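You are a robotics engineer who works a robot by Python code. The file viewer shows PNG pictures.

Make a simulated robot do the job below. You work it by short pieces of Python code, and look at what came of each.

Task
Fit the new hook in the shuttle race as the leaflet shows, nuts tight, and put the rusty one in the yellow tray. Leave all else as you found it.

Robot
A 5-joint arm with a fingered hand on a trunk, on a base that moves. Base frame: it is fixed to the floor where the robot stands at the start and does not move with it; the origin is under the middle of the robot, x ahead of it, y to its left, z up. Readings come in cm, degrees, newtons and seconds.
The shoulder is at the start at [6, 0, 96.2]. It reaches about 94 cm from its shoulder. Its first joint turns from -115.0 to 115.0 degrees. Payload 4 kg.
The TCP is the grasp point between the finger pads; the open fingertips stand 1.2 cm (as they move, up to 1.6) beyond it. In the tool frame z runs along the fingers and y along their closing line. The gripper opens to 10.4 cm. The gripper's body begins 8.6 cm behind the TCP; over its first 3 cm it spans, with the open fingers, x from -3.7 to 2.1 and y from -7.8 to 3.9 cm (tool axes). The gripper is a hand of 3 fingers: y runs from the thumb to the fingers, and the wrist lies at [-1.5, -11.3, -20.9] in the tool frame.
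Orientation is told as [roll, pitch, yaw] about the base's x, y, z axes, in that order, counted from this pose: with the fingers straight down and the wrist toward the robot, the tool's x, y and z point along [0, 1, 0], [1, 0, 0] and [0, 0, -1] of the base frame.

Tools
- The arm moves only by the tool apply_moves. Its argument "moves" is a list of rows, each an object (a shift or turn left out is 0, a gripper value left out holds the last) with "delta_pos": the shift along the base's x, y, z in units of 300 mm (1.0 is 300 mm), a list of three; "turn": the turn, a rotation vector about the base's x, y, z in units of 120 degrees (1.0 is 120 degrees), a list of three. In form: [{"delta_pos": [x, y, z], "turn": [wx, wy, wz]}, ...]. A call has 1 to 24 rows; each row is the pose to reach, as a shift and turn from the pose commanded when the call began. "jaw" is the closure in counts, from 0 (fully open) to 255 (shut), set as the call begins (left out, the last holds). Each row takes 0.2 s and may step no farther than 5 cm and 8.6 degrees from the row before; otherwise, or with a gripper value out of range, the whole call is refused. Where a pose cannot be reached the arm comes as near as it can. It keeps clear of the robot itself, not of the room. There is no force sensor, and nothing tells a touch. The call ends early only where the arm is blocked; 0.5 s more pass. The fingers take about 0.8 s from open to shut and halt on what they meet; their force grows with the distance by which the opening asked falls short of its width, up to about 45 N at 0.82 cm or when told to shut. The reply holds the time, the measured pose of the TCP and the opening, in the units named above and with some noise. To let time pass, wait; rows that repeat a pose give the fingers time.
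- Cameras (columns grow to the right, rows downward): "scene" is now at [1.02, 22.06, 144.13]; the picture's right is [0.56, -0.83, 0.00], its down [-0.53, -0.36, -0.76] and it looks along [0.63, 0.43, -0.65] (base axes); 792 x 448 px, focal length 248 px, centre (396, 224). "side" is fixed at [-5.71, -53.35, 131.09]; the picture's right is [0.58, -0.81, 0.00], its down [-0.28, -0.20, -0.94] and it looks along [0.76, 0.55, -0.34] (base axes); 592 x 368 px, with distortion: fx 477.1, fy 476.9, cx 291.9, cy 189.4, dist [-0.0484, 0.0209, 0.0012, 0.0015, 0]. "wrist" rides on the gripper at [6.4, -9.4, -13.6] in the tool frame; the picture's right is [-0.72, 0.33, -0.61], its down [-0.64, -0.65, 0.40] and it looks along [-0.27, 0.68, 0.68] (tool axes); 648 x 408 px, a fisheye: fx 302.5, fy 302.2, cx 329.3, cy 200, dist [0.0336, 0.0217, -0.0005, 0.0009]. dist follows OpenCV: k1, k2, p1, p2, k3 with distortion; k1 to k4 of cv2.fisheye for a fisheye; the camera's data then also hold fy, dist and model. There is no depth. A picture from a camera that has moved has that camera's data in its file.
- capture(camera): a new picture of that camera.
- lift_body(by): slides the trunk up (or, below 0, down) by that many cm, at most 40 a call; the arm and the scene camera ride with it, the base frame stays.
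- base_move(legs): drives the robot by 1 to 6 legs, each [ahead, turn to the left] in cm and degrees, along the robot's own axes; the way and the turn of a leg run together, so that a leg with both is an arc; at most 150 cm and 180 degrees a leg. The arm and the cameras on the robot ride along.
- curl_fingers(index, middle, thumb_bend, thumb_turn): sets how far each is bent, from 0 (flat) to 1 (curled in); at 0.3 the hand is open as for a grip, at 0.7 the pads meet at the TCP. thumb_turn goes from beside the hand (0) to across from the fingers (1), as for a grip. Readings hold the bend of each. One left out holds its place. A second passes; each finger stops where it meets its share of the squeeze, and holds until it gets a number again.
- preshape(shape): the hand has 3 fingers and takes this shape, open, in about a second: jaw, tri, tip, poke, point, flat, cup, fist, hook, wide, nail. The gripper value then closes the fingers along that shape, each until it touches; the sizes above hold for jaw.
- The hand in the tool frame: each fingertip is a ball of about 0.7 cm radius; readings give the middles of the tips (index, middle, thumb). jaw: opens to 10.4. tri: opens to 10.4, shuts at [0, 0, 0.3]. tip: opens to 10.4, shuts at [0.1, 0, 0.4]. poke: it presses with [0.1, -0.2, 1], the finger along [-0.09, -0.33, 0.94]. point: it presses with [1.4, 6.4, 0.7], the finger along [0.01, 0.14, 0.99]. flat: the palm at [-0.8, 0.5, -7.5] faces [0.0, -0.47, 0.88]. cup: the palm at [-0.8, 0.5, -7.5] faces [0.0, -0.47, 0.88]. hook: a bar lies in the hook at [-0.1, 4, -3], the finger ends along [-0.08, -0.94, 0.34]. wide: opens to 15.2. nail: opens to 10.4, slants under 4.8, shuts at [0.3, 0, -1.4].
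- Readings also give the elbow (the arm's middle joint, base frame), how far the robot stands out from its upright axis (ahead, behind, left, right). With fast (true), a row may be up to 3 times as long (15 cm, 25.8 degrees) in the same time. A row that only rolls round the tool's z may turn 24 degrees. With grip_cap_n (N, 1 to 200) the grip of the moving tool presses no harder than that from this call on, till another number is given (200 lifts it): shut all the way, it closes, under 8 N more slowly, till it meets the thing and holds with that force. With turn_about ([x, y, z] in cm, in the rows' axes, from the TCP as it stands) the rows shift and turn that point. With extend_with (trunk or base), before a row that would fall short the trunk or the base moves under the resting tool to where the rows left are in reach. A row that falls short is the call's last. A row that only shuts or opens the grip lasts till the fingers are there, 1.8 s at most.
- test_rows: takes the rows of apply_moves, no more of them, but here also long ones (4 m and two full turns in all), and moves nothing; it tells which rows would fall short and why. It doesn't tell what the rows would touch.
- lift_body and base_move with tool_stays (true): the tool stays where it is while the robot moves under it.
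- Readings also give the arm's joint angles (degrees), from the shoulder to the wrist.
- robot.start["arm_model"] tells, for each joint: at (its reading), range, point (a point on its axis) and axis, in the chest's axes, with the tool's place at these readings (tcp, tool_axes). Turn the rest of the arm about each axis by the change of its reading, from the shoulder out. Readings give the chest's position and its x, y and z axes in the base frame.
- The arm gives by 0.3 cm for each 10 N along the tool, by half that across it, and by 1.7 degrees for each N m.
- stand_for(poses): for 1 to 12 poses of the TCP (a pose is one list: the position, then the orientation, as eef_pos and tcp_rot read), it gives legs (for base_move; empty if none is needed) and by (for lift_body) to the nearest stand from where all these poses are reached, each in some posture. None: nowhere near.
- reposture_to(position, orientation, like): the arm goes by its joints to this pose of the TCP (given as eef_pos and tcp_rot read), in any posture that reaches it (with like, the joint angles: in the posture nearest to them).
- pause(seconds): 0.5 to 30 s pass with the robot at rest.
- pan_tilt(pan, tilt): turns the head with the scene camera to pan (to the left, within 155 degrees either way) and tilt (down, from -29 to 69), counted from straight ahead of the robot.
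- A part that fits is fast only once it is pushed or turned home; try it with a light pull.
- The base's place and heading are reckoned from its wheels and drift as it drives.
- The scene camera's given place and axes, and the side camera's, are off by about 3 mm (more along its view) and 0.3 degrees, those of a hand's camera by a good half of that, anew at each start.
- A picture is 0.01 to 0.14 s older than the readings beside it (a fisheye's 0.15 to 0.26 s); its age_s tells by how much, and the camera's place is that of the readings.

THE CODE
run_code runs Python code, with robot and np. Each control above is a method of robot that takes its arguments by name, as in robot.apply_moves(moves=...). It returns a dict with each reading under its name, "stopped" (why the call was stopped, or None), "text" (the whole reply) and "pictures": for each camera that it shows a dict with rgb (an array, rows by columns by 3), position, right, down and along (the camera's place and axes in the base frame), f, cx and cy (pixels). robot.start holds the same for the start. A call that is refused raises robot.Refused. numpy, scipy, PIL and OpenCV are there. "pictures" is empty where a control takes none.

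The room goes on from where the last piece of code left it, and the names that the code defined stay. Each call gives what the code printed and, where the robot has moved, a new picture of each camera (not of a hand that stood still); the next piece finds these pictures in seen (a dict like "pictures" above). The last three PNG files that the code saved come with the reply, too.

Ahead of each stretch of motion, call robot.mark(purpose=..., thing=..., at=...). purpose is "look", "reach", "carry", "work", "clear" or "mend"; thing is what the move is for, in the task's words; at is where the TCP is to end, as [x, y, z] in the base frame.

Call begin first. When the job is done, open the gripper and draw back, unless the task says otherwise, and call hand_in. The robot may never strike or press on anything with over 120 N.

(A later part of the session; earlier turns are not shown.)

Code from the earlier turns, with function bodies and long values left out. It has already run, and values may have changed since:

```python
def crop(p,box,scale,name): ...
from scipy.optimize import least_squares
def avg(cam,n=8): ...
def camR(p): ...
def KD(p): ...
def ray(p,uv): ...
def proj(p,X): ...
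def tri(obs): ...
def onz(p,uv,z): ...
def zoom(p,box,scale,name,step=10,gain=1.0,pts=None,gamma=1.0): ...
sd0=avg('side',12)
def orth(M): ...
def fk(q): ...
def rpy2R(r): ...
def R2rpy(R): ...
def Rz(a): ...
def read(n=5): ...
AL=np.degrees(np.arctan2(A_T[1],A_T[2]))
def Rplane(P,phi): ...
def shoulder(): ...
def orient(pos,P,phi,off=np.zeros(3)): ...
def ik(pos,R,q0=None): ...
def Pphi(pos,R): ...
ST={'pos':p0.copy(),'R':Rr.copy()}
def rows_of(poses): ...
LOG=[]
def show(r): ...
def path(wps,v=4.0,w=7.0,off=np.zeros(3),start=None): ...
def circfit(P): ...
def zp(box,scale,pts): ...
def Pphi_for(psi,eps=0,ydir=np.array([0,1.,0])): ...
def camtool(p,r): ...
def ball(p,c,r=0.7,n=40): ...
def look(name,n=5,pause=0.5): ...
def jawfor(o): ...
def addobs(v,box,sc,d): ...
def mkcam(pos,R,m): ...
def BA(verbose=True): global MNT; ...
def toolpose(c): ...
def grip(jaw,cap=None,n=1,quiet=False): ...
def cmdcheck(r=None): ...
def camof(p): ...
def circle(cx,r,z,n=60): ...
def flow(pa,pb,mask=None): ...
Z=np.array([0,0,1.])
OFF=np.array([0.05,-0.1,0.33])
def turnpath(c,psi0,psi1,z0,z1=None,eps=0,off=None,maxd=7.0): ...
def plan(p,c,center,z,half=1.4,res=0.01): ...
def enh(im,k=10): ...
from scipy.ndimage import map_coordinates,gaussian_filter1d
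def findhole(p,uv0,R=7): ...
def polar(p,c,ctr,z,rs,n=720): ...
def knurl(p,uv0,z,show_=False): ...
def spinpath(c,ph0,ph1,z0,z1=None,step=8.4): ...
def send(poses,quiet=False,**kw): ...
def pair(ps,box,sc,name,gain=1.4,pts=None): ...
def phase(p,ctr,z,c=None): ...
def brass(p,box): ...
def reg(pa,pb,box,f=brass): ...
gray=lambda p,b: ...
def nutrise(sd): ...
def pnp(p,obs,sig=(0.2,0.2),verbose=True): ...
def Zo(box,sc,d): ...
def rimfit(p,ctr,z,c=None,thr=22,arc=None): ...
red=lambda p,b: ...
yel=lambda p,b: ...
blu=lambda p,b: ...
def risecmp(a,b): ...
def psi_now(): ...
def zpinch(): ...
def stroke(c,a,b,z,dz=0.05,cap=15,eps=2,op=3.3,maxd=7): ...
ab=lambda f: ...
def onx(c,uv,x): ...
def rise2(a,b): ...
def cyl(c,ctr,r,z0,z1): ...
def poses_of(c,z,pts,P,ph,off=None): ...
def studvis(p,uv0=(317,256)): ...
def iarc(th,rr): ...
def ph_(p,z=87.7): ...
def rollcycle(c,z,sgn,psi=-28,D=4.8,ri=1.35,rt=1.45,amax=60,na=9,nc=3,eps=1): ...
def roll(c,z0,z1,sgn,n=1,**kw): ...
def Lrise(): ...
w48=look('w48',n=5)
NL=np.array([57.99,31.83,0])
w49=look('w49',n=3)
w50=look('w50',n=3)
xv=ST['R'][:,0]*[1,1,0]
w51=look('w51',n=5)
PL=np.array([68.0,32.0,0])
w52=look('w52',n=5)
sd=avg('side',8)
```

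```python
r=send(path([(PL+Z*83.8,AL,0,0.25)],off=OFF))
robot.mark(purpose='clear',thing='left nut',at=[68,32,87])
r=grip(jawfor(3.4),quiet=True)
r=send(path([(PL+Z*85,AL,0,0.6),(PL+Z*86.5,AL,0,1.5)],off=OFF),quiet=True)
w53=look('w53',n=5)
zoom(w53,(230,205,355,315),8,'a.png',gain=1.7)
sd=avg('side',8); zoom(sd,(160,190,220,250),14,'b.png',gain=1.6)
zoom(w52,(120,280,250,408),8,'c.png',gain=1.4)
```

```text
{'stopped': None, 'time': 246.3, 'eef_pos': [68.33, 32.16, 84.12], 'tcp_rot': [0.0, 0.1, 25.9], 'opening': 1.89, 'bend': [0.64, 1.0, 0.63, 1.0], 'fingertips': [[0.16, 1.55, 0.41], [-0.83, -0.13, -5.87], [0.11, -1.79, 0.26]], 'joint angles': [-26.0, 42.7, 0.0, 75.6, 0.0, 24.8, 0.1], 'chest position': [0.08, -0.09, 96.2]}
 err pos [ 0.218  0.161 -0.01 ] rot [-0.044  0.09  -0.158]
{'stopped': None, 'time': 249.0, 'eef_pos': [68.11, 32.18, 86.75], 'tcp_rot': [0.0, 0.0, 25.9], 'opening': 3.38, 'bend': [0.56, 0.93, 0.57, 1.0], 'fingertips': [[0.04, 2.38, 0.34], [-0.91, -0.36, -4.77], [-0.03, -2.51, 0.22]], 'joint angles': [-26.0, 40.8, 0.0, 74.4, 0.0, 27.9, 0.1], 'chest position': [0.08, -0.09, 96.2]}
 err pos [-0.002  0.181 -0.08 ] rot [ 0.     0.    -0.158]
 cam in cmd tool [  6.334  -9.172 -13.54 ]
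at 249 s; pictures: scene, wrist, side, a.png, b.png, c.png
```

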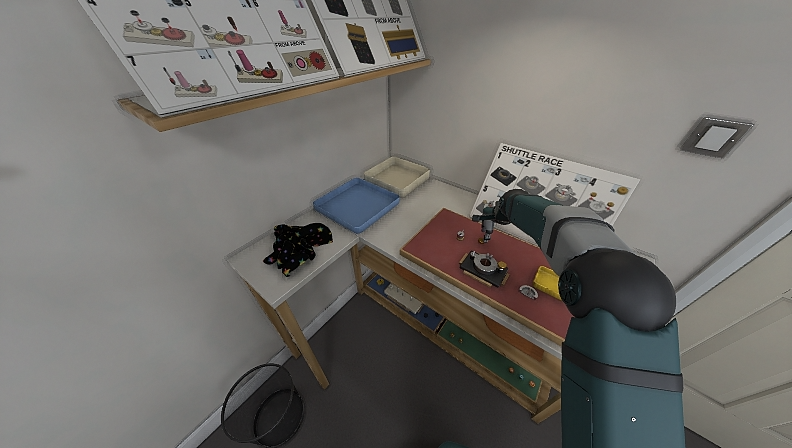

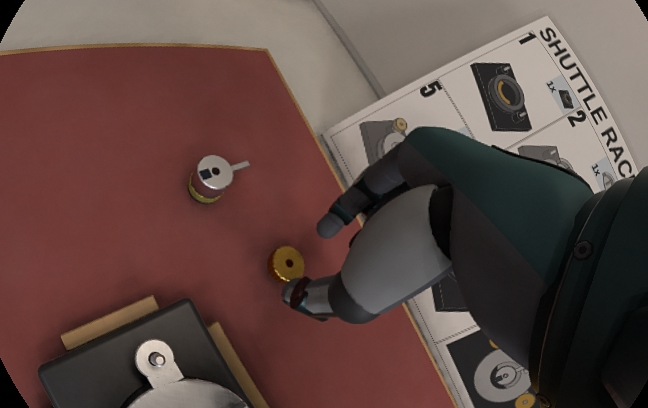

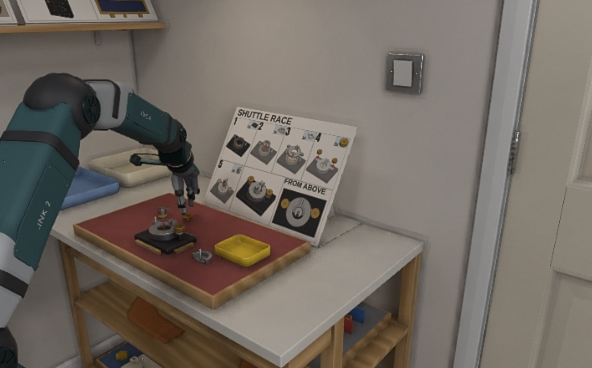

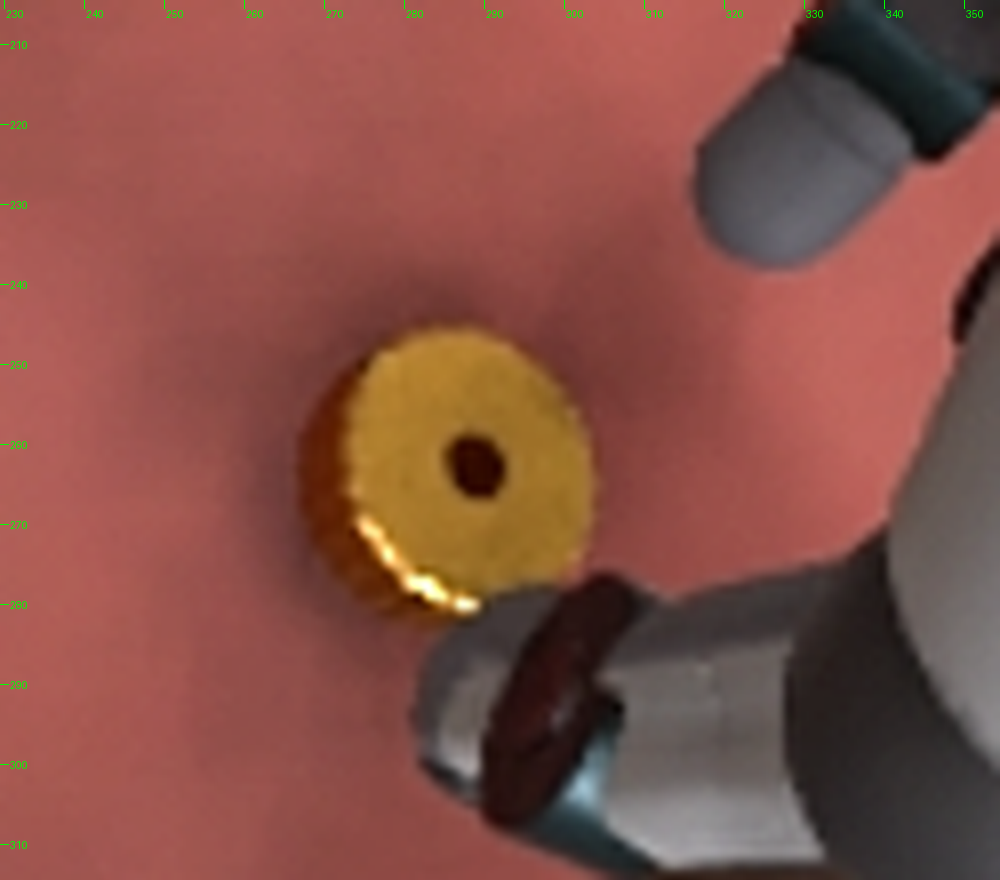

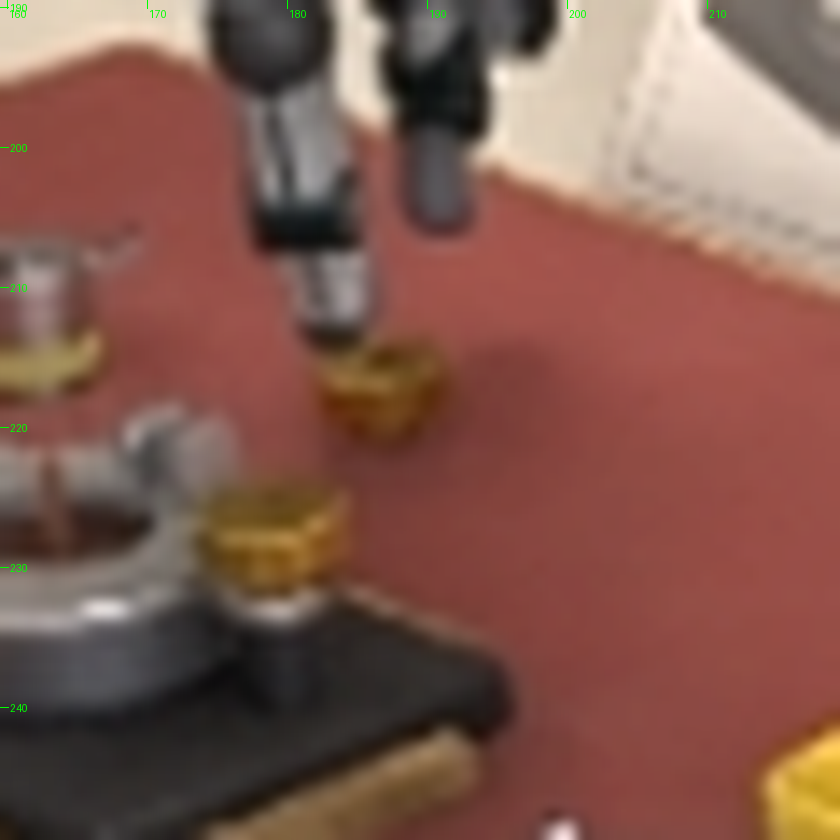

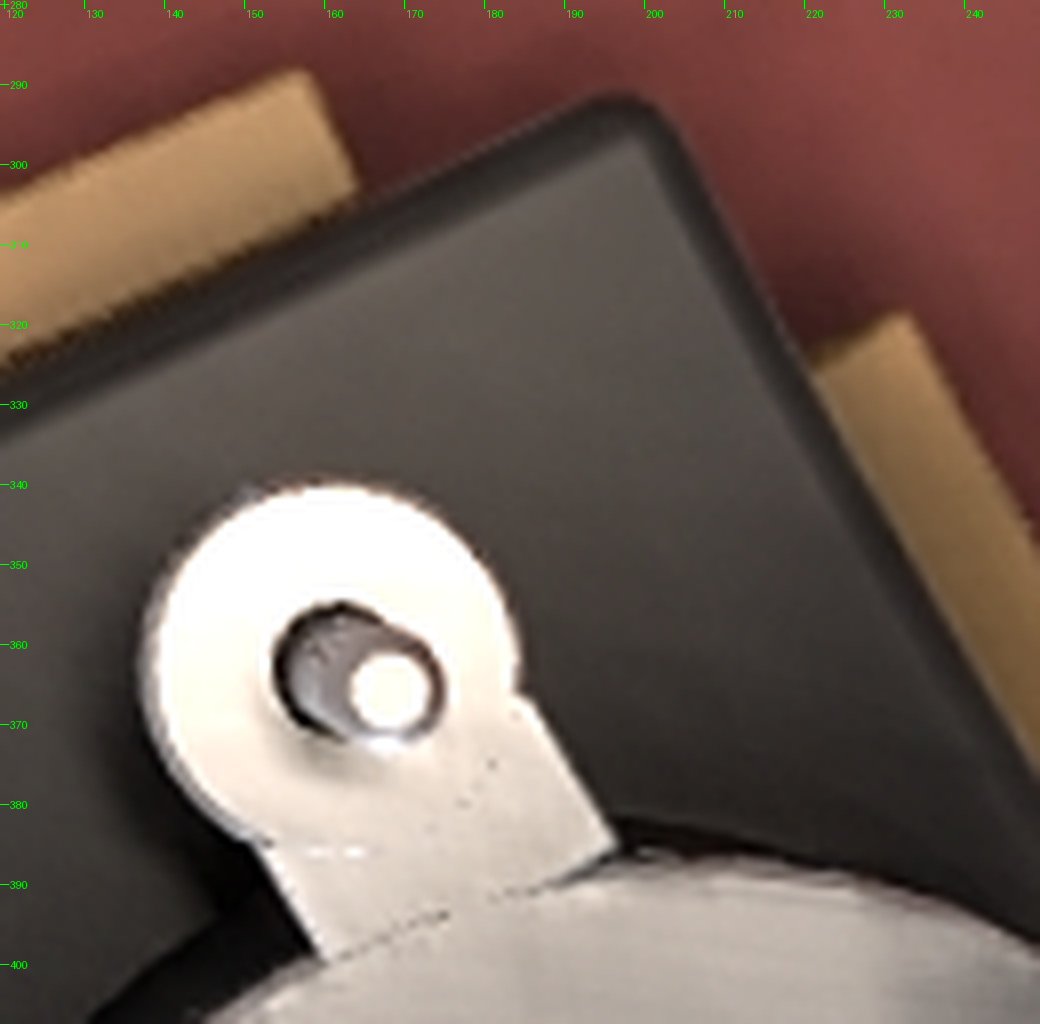

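```python
print('parked L',onz(camof(w53),findhole(w53,(289,262.5)),84.18), 'R nut',onz(camof(w51),findhole(w51,(346,383),6),87.55),onz(camof(w48),findhole(w48,(440.5,320),6),87.55))
robot.mark(purpose='reach',thing='right nut',at=[57.5,23.1,87.5])
NR=np.array([57.52,23.1,0])
Pa,pha,_=Pphi_for(-35,1)
r=send(path([(np.array([65,29,89.5]),AL,8,2.5),(NR+Z*90,Pa,pha,2.5),(NR+Z*88.6,Pa,pha,1.0)],off=OFF),quiet=True)
w54=look('w54',n=5)
print(onz(camof(w54),findhole(w54,proj(camof(w54),NR+Z*87.55),6),87.55))
zoom(w54,(130,160,400,400),4,'a.png',gain=1.3)
```

```text
parked L [68.008 32.242 84.18 ] R nut [57.417 23.218 87.55 ] [57.531 23.044 87.55 ]
{'stopped': None, 'time': 252.2, 'eef_pos': [57.72, 23.07, 88.85], 'tcp_rot': [31.2, 1.0, -14.6], 'opening': 3.38, 'bend': [0.56, 0.93, 0.57, 1.0], 'fingertips': [[0.04, 2.38, 0.34], [-0.91, -0.36, -4.77], [-0.03, -2.51, 0.22]], 'joint angles': [-20.4, 14.8, 0.0, 119.0, 0.0, 0.2, 46.0], 'chest position': [0.07, -0.1, 96.2]}
 err pos [ 0.153  0.203 -0.005] rot [ 0.06  -0.016  0.061]
 cam in cmd tool [  6.552  -9.183 -13.493]
[57.45  23.075 87.55 ]
at 252 s; pictures: scene, wrist, side, a.png
```

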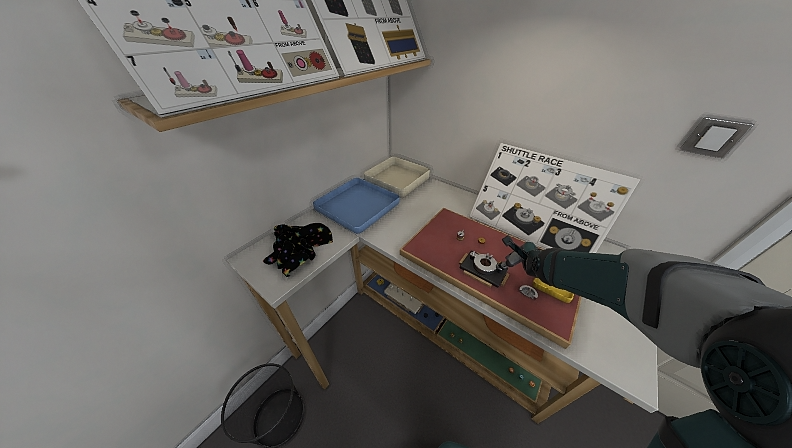

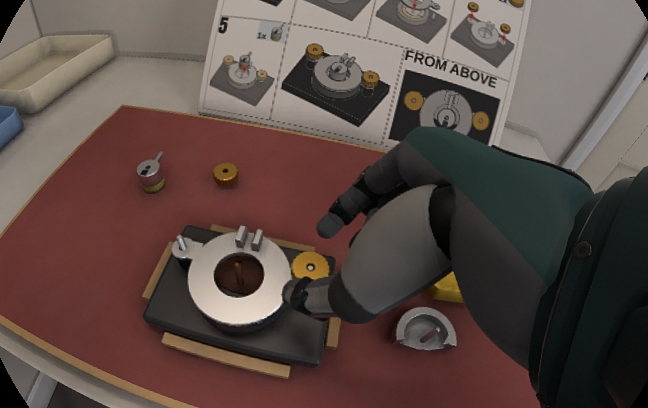

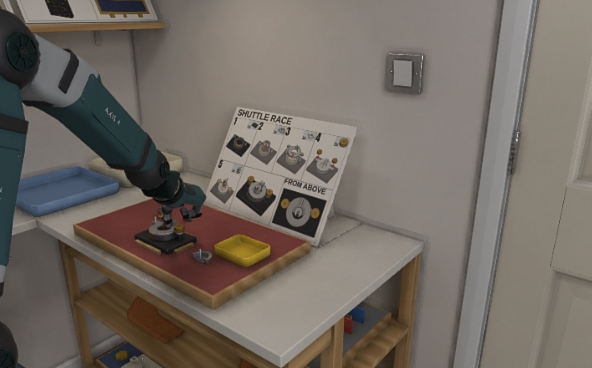

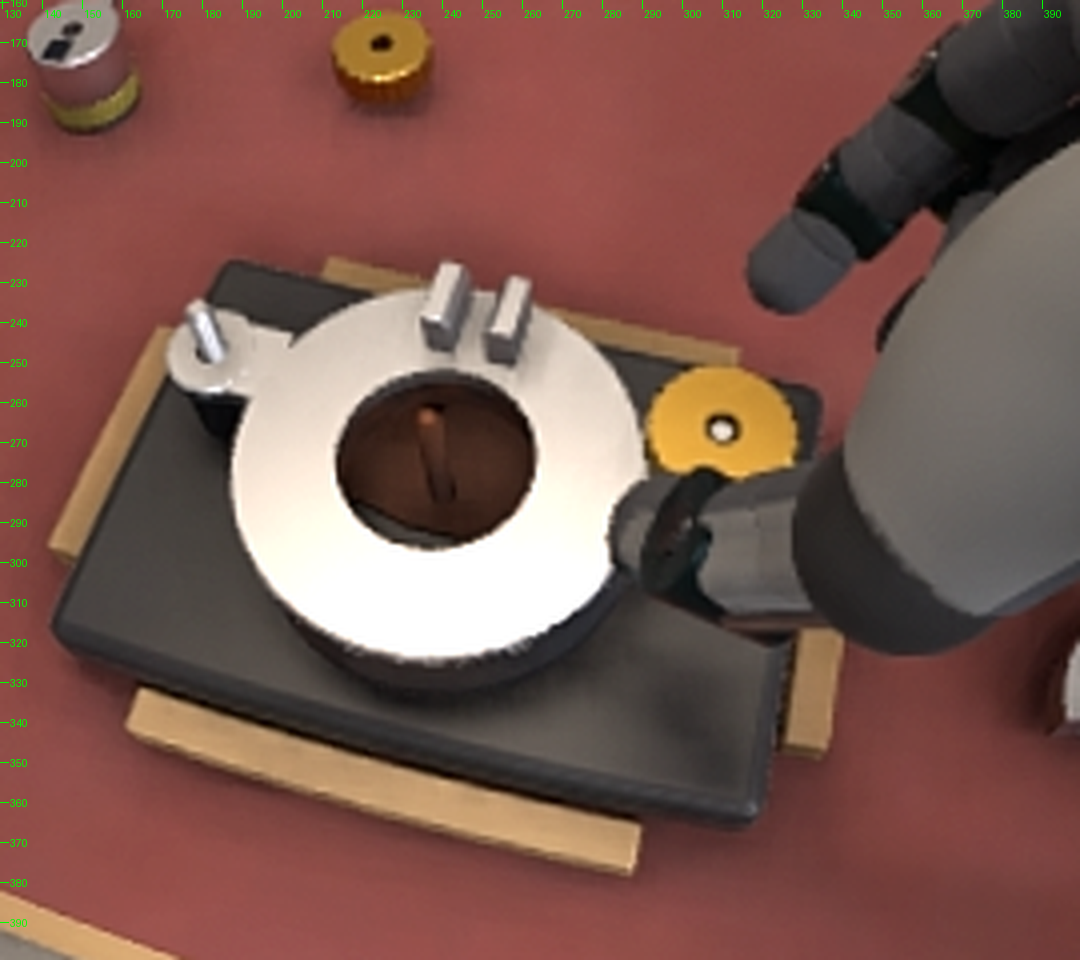

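```python
NR=np.array([57.45,23.08,0])
r=send(path([(NR+Z*87.17,Pa,pha,0.7)],off=OFF),quiet=True)
w55=look('w55',n=5)
def ph2(p,c0,z):
    ctr=onz(camof(p),findhole(p,proj(camof(p),c0+Z*z)),z); return ctr,phase(p,ctr,z)
print(ph2(w55,NR,87.55))
robot.mark(purpose='work',thing='right nut',at=[57.5,23.1,87.5])
r=grip(255,20,quiet=True)
r=send(turnpath(NR,-35,22,87.17,87.22,eps=1,maxd=6),quiet=True)
w56=look('w56',n=4)
cur=(ST['pos'].copy(),ST['R'].copy())
r=send([cur,cur]+turnpath(NR,22,-24,87.22,87.25,eps=1,maxd=8.3),jaw=jawfor(3.15),quiet=True,grip_cap_n=30)
w57=look('w57',n=5); print(ph2(w57,NR,87.56))
pair([w55,w56,w57],(275,222,345,290),6.4,'a.png',gain=1.3)
sd=avg('side',8); zoom(sd,(150,195,210,255),14,'b.png',gain=1.6)
```

```text
{'stopped': None, 'time': 253.6, 'eef_pos': [57.65, 22.97, 87.37], 'tcp_rot': [31.1, 1.0, -14.8], 'opening': 3.38, 'bend': [0.56, 0.93, 0.57, 1.0], 'fingertips': [[0.04, 2.38, 0.34], [-0.91, -0.36, -4.77], [-0.03, -2.51, 0.22]], 'joint angles': [-20.4, 16.3, 0.0, 119.9, 0.0, -2.2, 46.0], 'chest position': [0.07, -0.1, 96.2]}
 err pos [ 0.153  0.123 -0.055] rot [-0.037  0.01  -0.143]
 cam in cmd tool [  6.573  -9.23  -13.491]
(array([57.524, 23.074, 87.55 ]), (np.float64(11.9), 1175, 257, np.float64(1.0)))
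{'stopped': None, 'time': 258.9, 'eef_pos': [57.2, 23.66, 88.35], 'tcp_rot': [-17.1, 0.7, 46.7], 'opening': 1.27, 'bend': [0.71, 1.0, 0.65, 0.99], 'fingertips': [[0.32, 0.82, 0.18], [-0.98, -0.28, -5.8], [0.58, -1.13, 0.18]], 'joint angles': [-25.0, 18.1, 0.0, 109.2, 0.0, 13.1, -27.4], 'chest position': [-0.23, 0.13, 96.22]}
 err pos [-0.286  0.468  0.802] rot [ 0.367 -0.048  0.069]
 cam in cmd tool [  6.523  -9.195 -14.408]
{'stopped': None, 'time': 262.5, 'eef_pos': [57.64, 23.13, 87.51], 'tcp_rot': [19.1, 0.9, -3.2], 'opening': 3.1, 'bend': [0.57, 0.93, 0.58, 1.0], 'fingertips': [[-0.05, 2.32, 0.36], [-0.98, -0.39, -4.76], [0.0, -2.36, 0.38]], 'joint angles': [-20.9, 17.6, 0.0, 113.4, 0.0, 8.9, 30.6], 'chest position': [0.0, 0.01, 96.2]}
 err pos [ 0.093  0.211 -0.034] rot [-0.059 -0.097 -0.089]
 cam in cmd tool [  6.481  -9.223 -13.425]
(array([57.473, 22.932, 87.56 ]), (np.float64(11.4), 858, 282, np.float64(1.0)))
at 263 s; pictures: scene, wrist, side, _t.png, a.png, b.png
```

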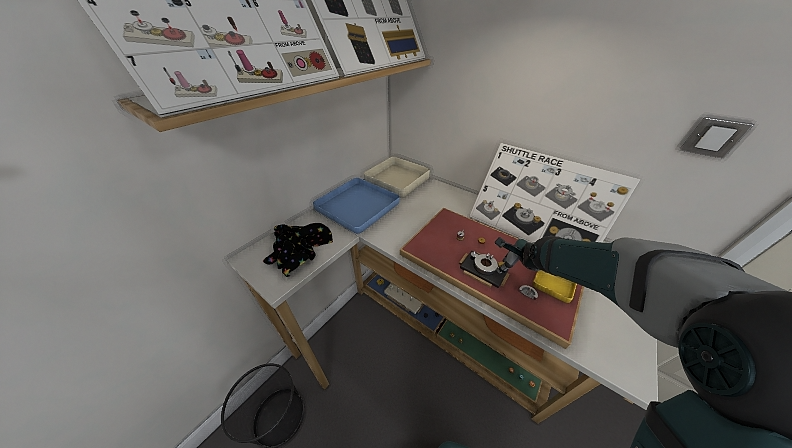

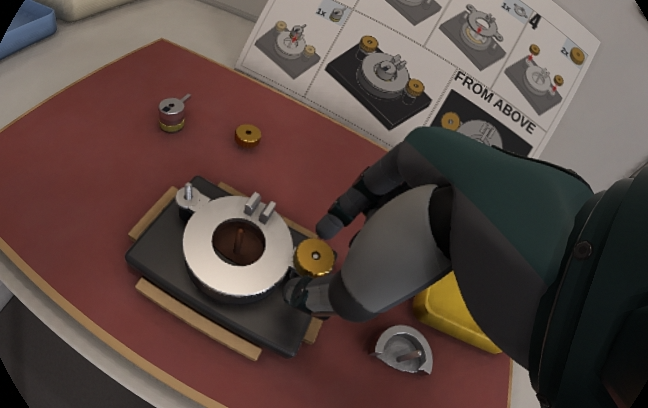

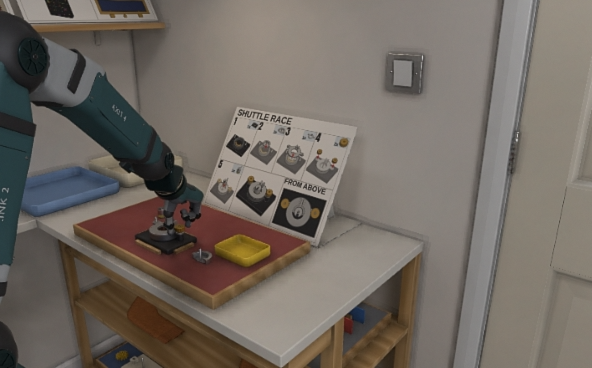

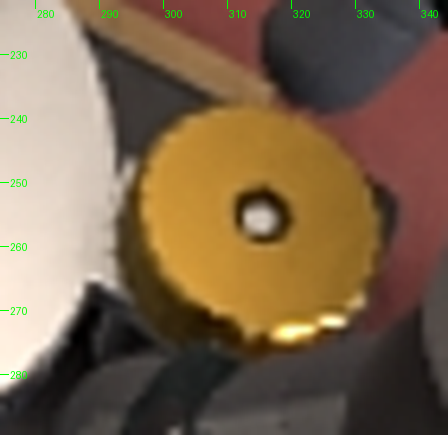

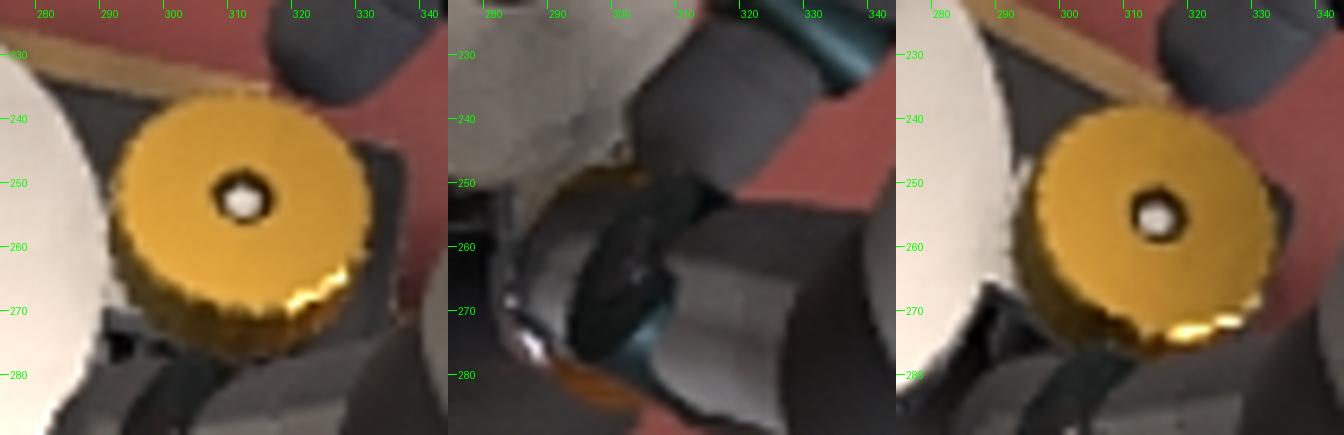

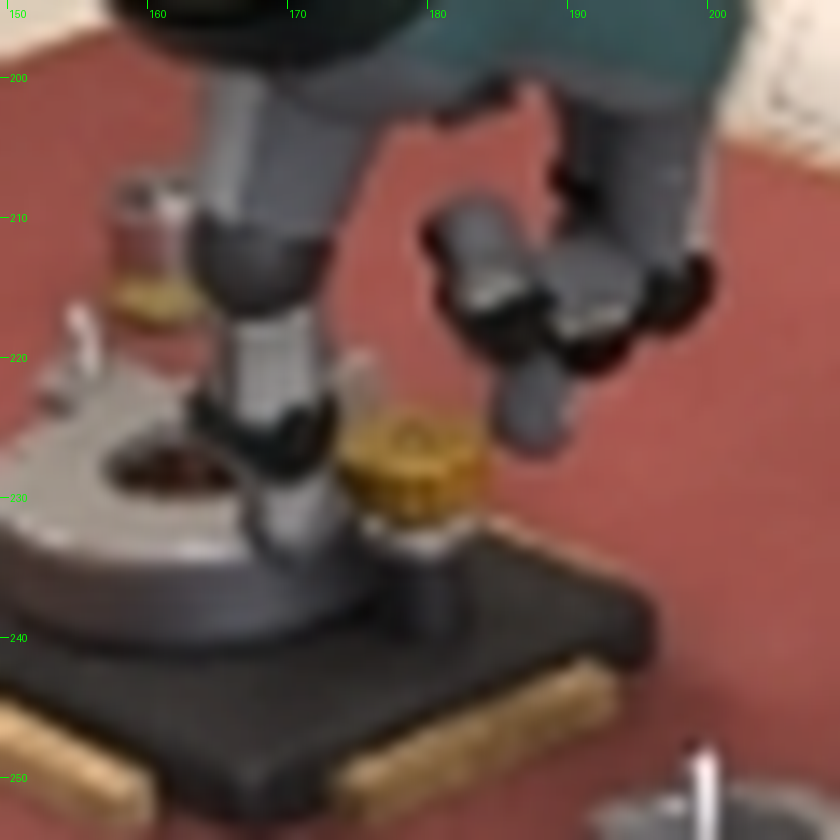

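```python
for l in LOG[-4:]: print(l['time'],l['eef_pos'],l['tcp_rot'],l['opening'],l['fingertips'])
zoom(w56,(200,110,380,310),5.5,'a.png',gain=1.6)
print(onz(camof(w57),zp((0,0),1,(240.5,227.5)),87.6))
c=camof(w57); print(circfit(onz(c,np.array([[182.5,243],[238,195],[293,250],[240,296.5],[198,209],[200,281],[280,283]]),86.27)))
```

```text
253.1 [57.64, 22.98, 87.34] [31.1, 1.0, -14.8] 3.38 [[0.04, 2.38, 0.34], [-0.91, -0.36, -4.77], [-0.03, -2.51, 0.22]]
255.1 [57.63, 23.02, 87.36] [31.1, 1.0, -14.7] 1.72 [[0.29, 1.5, 0.36], [-0.94, -0.43, -5.28], [-0.15, -1.56, 0.27]]
258.4 [57.2, 23.66, 88.35] [-17.1, 0.7, 46.7] 1.27 [[0.32, 0.82, 0.18], [-0.98, -0.28, -5.8], [0.58, -1.13, 0.18]]
262.0 [57.65, 23.14, 87.46] [19.1, 1.1, -3.2] 3.1 [[-0.05, 2.32, 0.36], [-0.98, -0.39, -4.76], [0.0, -2.36, 0.38]]
[56.951 27.496 87.6  ]
(array([56.795, 27.311]), np.float64(3.38635408048818), np.float64(0.045169586925293076))
at 263 s; pictures: a.png
```

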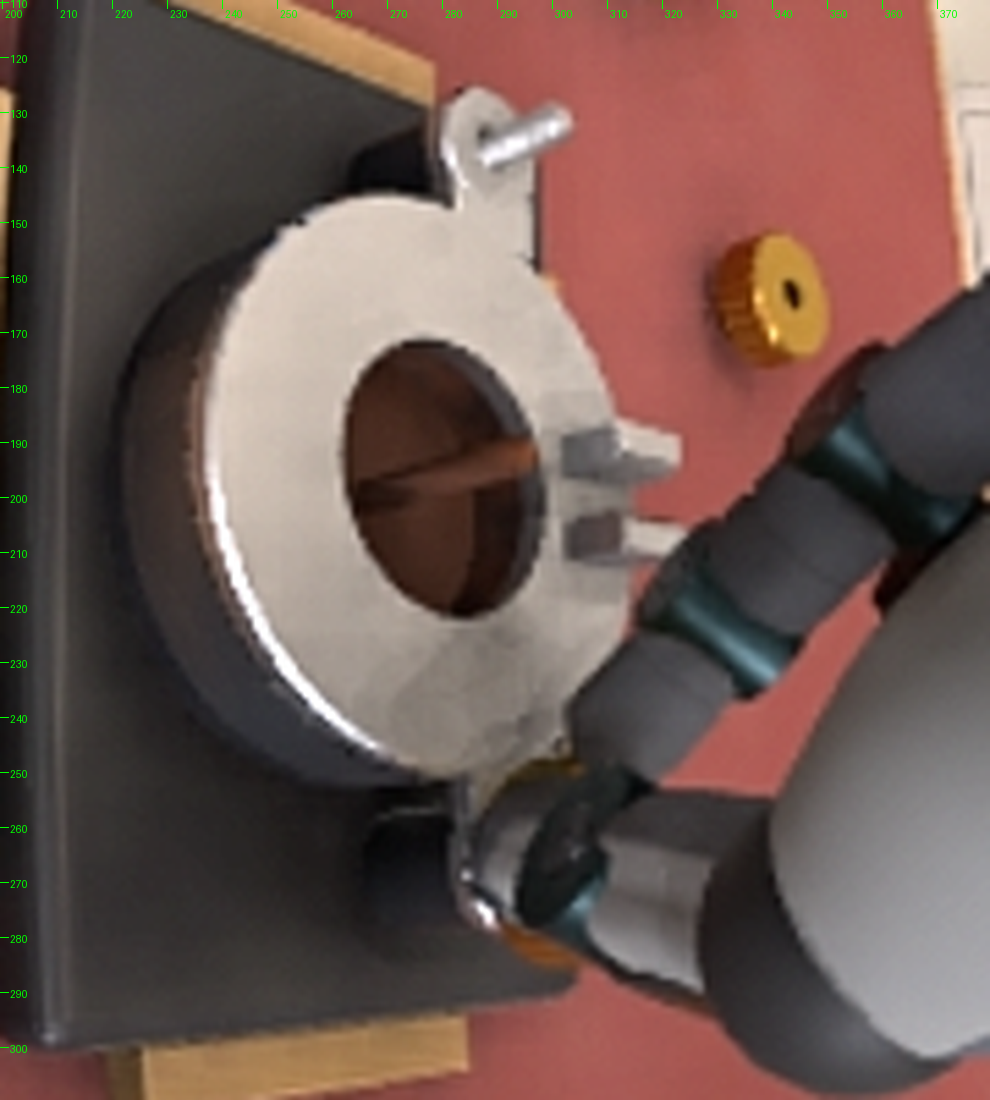

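```python
robot.mark(purpose='mend',thing='right nut',at=[57.5,23,87.35])
NR=np.array([57.46,22.95,0])
r=send(turnpath(NR,-24,-30,87.25,87.03,eps=0,maxd=5),quiet=True)
r=grip(255,30)
w58=look('w58',n=3,pause=0)
r=send(turnpath(NR,-30,-9,87.03,87.03,eps=0,maxd=4))
w59=look('w59',n=3,pause=0)
cur=(ST['pos'].copy(),ST['R'].copy())
r=send([cur,cur]+turnpath(NR,-9,-24,87.03,87.22,eps=1,maxd=8.3),jaw=jawfor(3.15),quiet=True,grip_cap_n=30)
w60=look('w60',n=5); print(ph2(w60,NR,87.56))
pair([w58,w59,w60],(275,222,345,290),6.4,'a.png',gain=1.3)
```

```text
{'stopped': None, 'time': 265.2, 'eef_pos': [57.61, 22.86, 87.19], 'tcp_rot': [25.8, 0.3, -9.7], 'opening': 1.5, 'bend': [0.64, 1.0, 0.63, 1.0], 'fingertips': [[0.08, 1.46, 0.42], [-0.78, -0.45, -5.67], [-0.07, -1.57, 0.26]], 'joint angles': [-20.4, 16.8, 0.0, 117.6, 0.0, 1.9, 39.0], 'chest position': [0.0, 0.03, 96.2]}
 err pos [ 0.083  0.113 -0.115] rot [ 0.061  0.294 -0.139]
{'stopped': None, 'time': 265.2, 'eef_pos': [57.61, 22.86, 87.19], 'tcp_rot': [25.8, 0.3, -9.7], 'opening': 1.5, 'bend': [0.64, 1.0, 0.63, 1.0], 'fingertips': [[0.08, 1.46, 0.42], [-0.78, -0.45, -5.67], [-0.07, -1.57, 0.26]], 'joint angles': [-20.4, 16.8, 0.0, 117.6, 0.0, 1.9, 39.0], 'chest position': [0.0, 0.03, 96.2]}
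 err pos [ 0.083  0.113 -0.115] rot [ 0.061  0.294 -0.139]
 cam in cmd tool [  6.668  -9.132 -13.554]
{'stopped': None, 'time': 267.2, 'eef_pos': [57.73, 22.88, 87.25], 'tcp_rot': [6.9, 0.2, 12.5], 'opening': 1.5, 'bend': [0.64, 1.0, 0.63, 1.0], 'fingertips': [[0.08, 1.46, 0.42], [-0.88, -0.28, -5.88], [0.12, -1.57, 0.28]], 'joint angles': [-21.7, 19.1, 0.0, 109.4, 0.0, 14.0, 11.4], 'chest position': [0.0, 0.03, 96.2]}
 err pos [ 0.153 -0.005 -0.102] rot [ 0.001  0.205 -0.283]
{'stopped': None, 'time': 267.2, 'eef_pos': [57.73, 22.88, 87.25], 'tcp_rot': [6.9, 0.2, 12.5], 'opening': 1.5, 'bend': [0.64, 1.0, 0.63, 1.0], 'fingertips': [[0.08, 1.46, 0.42], [-0.88, -0.28, -5.88], [0.12, -1.57, 0.28]], 'joint angles': [-21.7, 19.1, 0.0, 109.4, 0.0, 14.0, 11.4], 'chest position': [0.0, 0.03, 96.2]}
 err pos [ 0.153 -0.005 -0.102] rot [ 0.001  0.205 -0.283]
 cam in cmd tool [  6.284  -9.143 -13.636]
{'stopped': None, 'time': 269.9, 'eef_pos': [57.71, 22.97, 87.57], 'tcp_rot': [19.1, 1.1, -3.3], 'opening': 3.45, 'bend': [0.57, 0.93, 0.56, 1.0], 'fingertips': [[0.0, 2.26, 0.42], [-0.99, -0.41, -4.66], [0.1, -2.42, 0.31]], 'joint angles': [-20.7, 17.6, 0.0, 113.3, 0.0, 9.0, 30.5], 'chest position': [0.0, 0.01, 96.2]}
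 err pos [0.154 0.181 0.056] rot [-0.048  0.103 -0.062]
 cam in cmd tool [  6.513  -9.249 -13.551]
(array([57.371, 22.95 , 87.56 ]), (np.float64(5.8), 985, 305, np.float64(1.0)))
at 270 s; pictures: scene, wrist, side, _t.png, a.png
```

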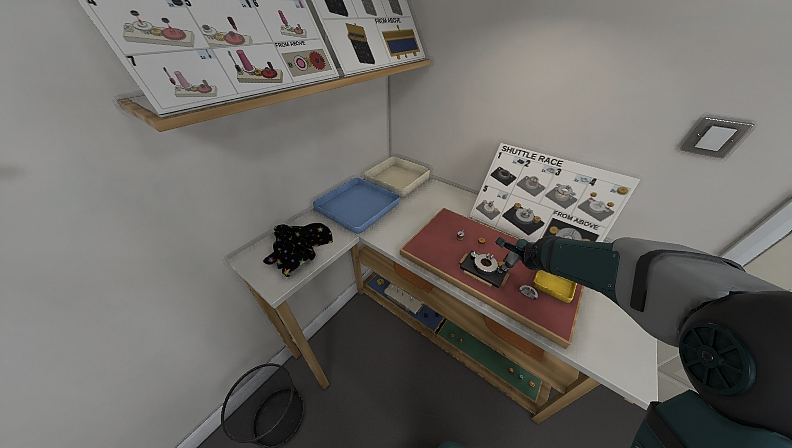

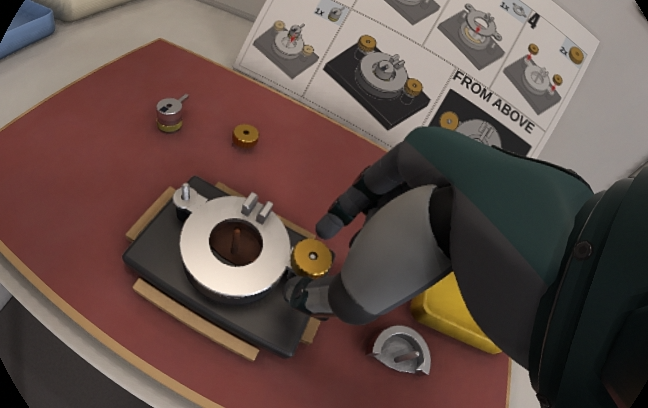

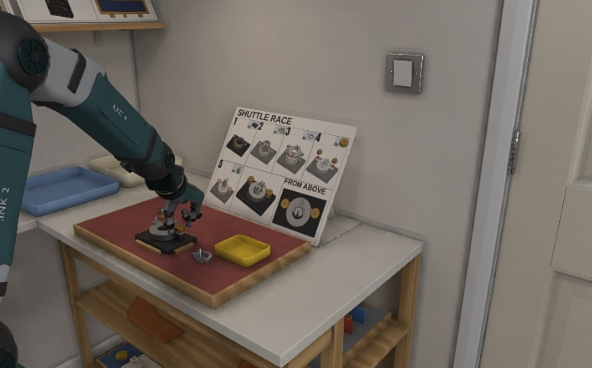

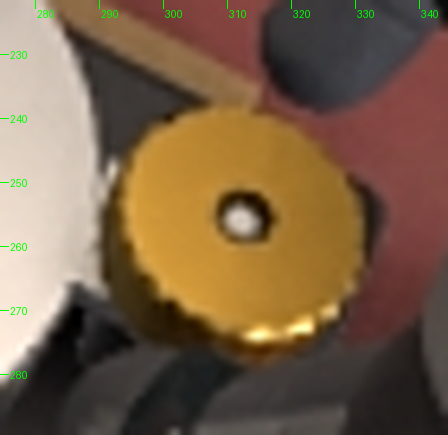

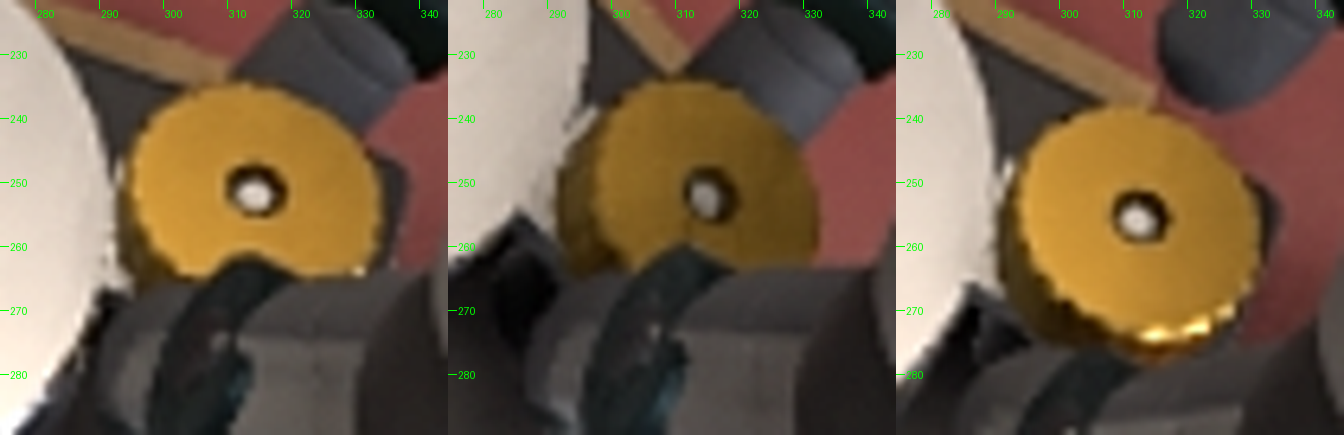

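```python
robot.mark(purpose='work',thing='right nut',at=[57.5,23,87.6])
NR=np.array([57.43,23.02,0])
KWR=dict(psi=-24,D=4.8,ri=1.35,rt=1.45,amax=55,eps=0)
r=roll(NR,87.2,87.26,1,n=2,**KWR)
w61=look('w61',n=5); print(ph2(w61,NR,87.66))
pair([w60,w61],(275,222,345,290),9,'a.png',gain=1.3)
def Rrise():
    sd=avg('side',10); k=reg(sd0,sd,(160,236,196,256),gray)
    A=brass(sd0,(174,222,185,233)); best=None; V,U=np.mgrid[:11,:11]; B=brass(sd,(166,210,196,242))
    for dv in (0,-1,-2):
        q=least_squares(lambda x:(x[2]*map_coordinates(B,[V+12+x[1],U+8+x[0]],order=3)+x[3]-A).ravel(),[k[0],dv,1,0],loss='soft_l1',f_scale=0.05)
        if best is None or q.cost<best.cost: best=q
    print('R',best.x[:2],'plate',k,'rise cm',round(-(best.x[1]-k[1])/4.2,3)); return sd
sd=Rrise(); zoom(sd,(150,195,210,255),14,'b.png',gain=1.6)
```

```text
{'stopped': None, 'time': 282.1, 'eef_pos': [57.6, 22.84, 87.61], 'tcp_rot': [19.5, 0.0, -3.2], 'opening': 3.18, 'bend': [0.58, 0.93, 0.58, 1.0], 'fingertips': [[-0.01, 2.32, 0.41], [-0.99, -0.41, -4.66], [0.12, -2.45, 0.33]], 'joint angles': [-20.7, 17.0, 0.0, 114.5, 0.0, 7.3, 30.5], 'chest position': [0.0, 0.01, 96.2]}
 err pos [ 0.079 -0.017  0.056] rot [-0.103  0.006 -0.04 ]
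 cam in cmd tool [  6.535  -9.214 -13.559]
(array([57.372, 23.081, 87.66 ]), (np.float64(14.2), 1055, 326, np.float64(1.0)))
R [ 0.447 -0.374] plate [0.163 0.091] rise cm 0.111
at 282 s; pictures: scene, wrist, side, _t.png, a.png, b.png
```

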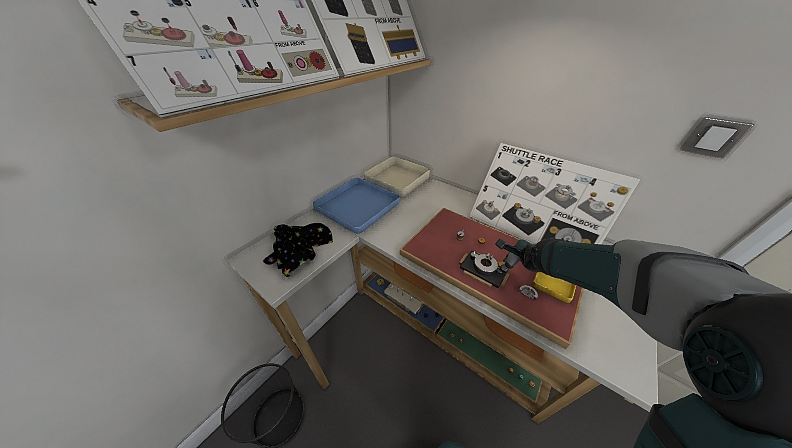

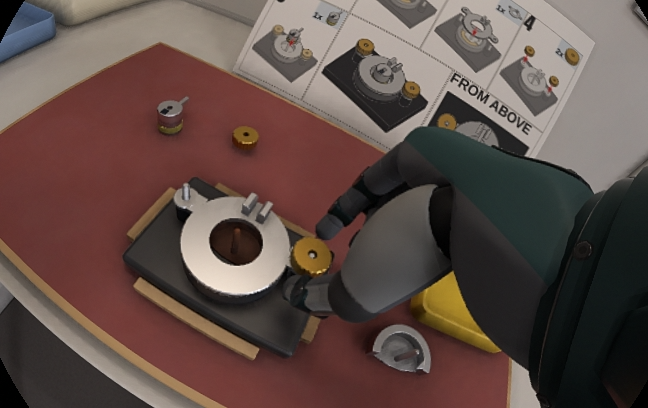

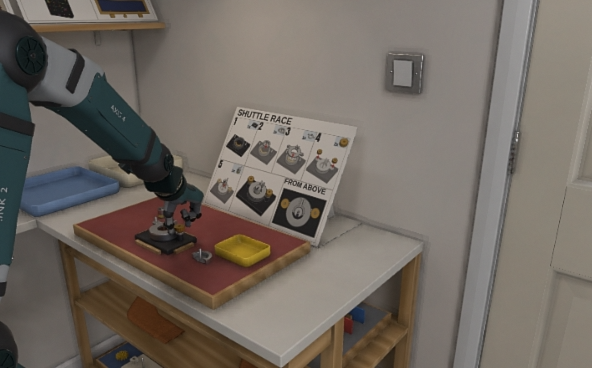

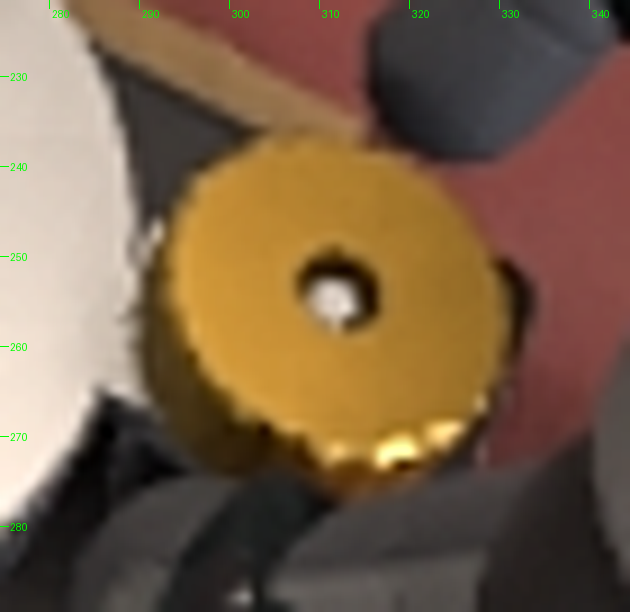

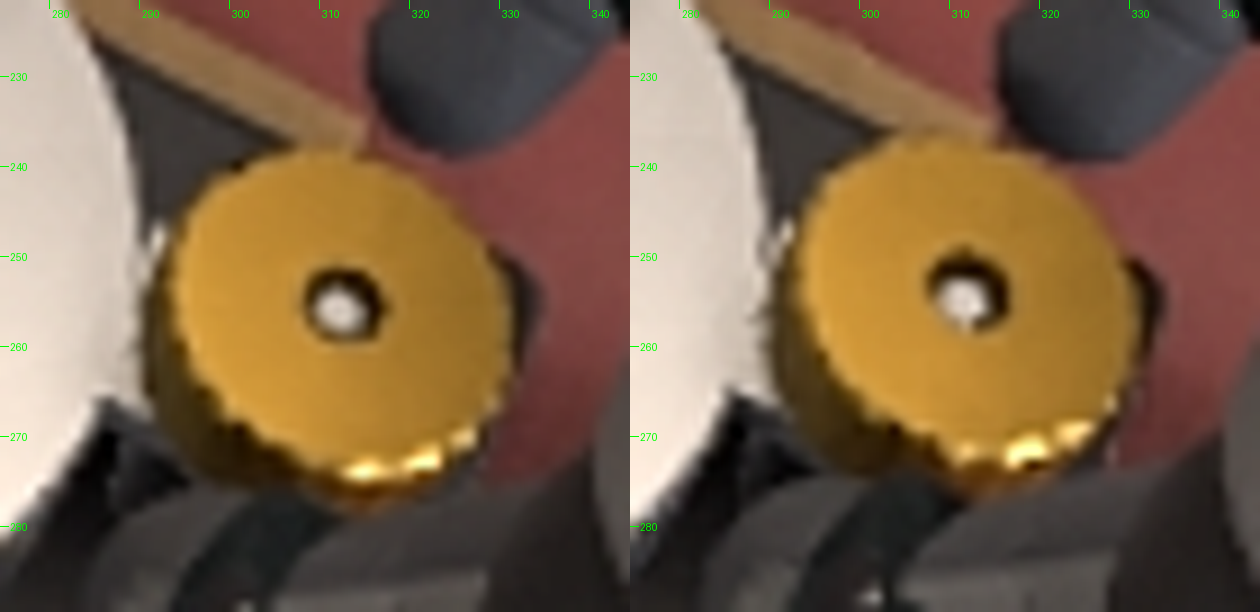

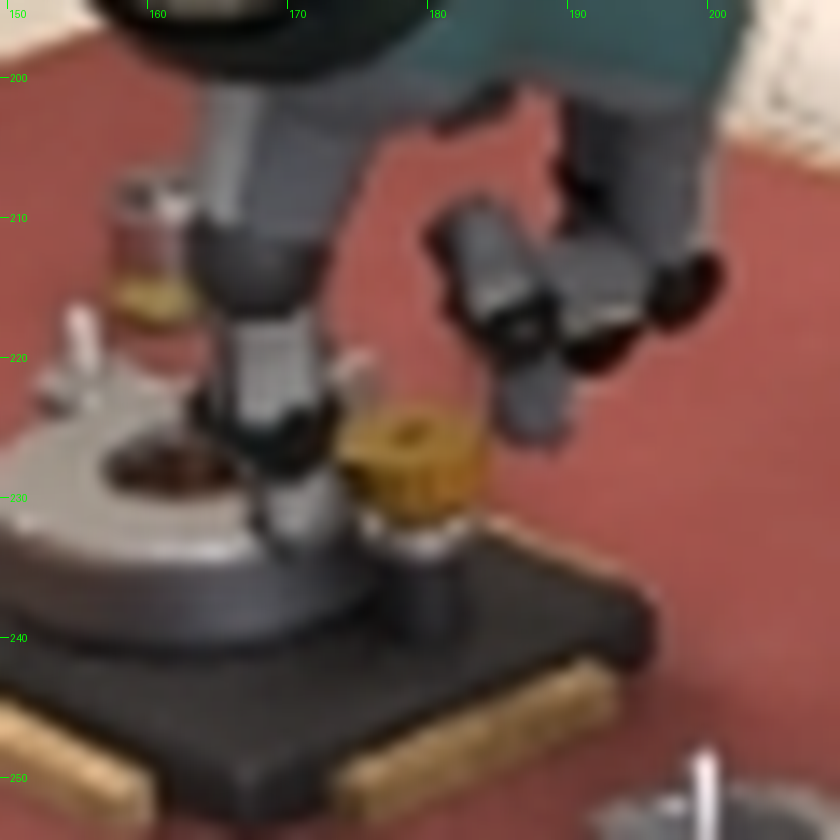

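```python
NR=np.array([57.43,23.05,0])
KWR=dict(psi=-24,D=4.8,ri=1.35,rt=1.45,amax=60,eps=0)
r=roll(NR,87.26,87.42,1,n=5,**KWR)
w62=look('w62',n=5); print(ph2(w62,NR,87.87))
pair([w61,w62,w48],(275,222,345,290),6.4,'a.png',gain=1.3)
sd=Rrise(); zoom(sd,(150,195,210,255),14,'b.png',gain=1.6)
```

```text
{'stopped': None, 'time': 310.5, 'eef_pos': [57.51, 22.92, 87.71], 'tcp_rot': [19.7, -0.2, -3.2], 'opening': 3.05, 'bend': [0.57, 0.93, 0.58, 1.0], 'fingertips': [[-0.01, 2.32, 0.41], [-0.99, -0.41, -4.66], [0.0, -2.33, 0.34]], 'joint angles': [-20.8, 17.1, 0.0, 114.4, 0.0, 7.2, 30.5], 'chest position': [0.0, 0.01, 96.2]}
 err pos [-0.011  0.033 -0.004] rot [ 0.086 -0.205 -0.068]
 cam in cmd tool [  6.491  -9.209 -13.628]
(array([57.271, 23.042, 87.87 ]), (np.float64(4.9), 861, 261, np.float64(1.0)))
R [ 0.238 -0.705] plate [0.112 0.12 ] rise cm 0.196
at 310 s; pictures: scene, wrist, side, _t.png, a.png, b.png
```

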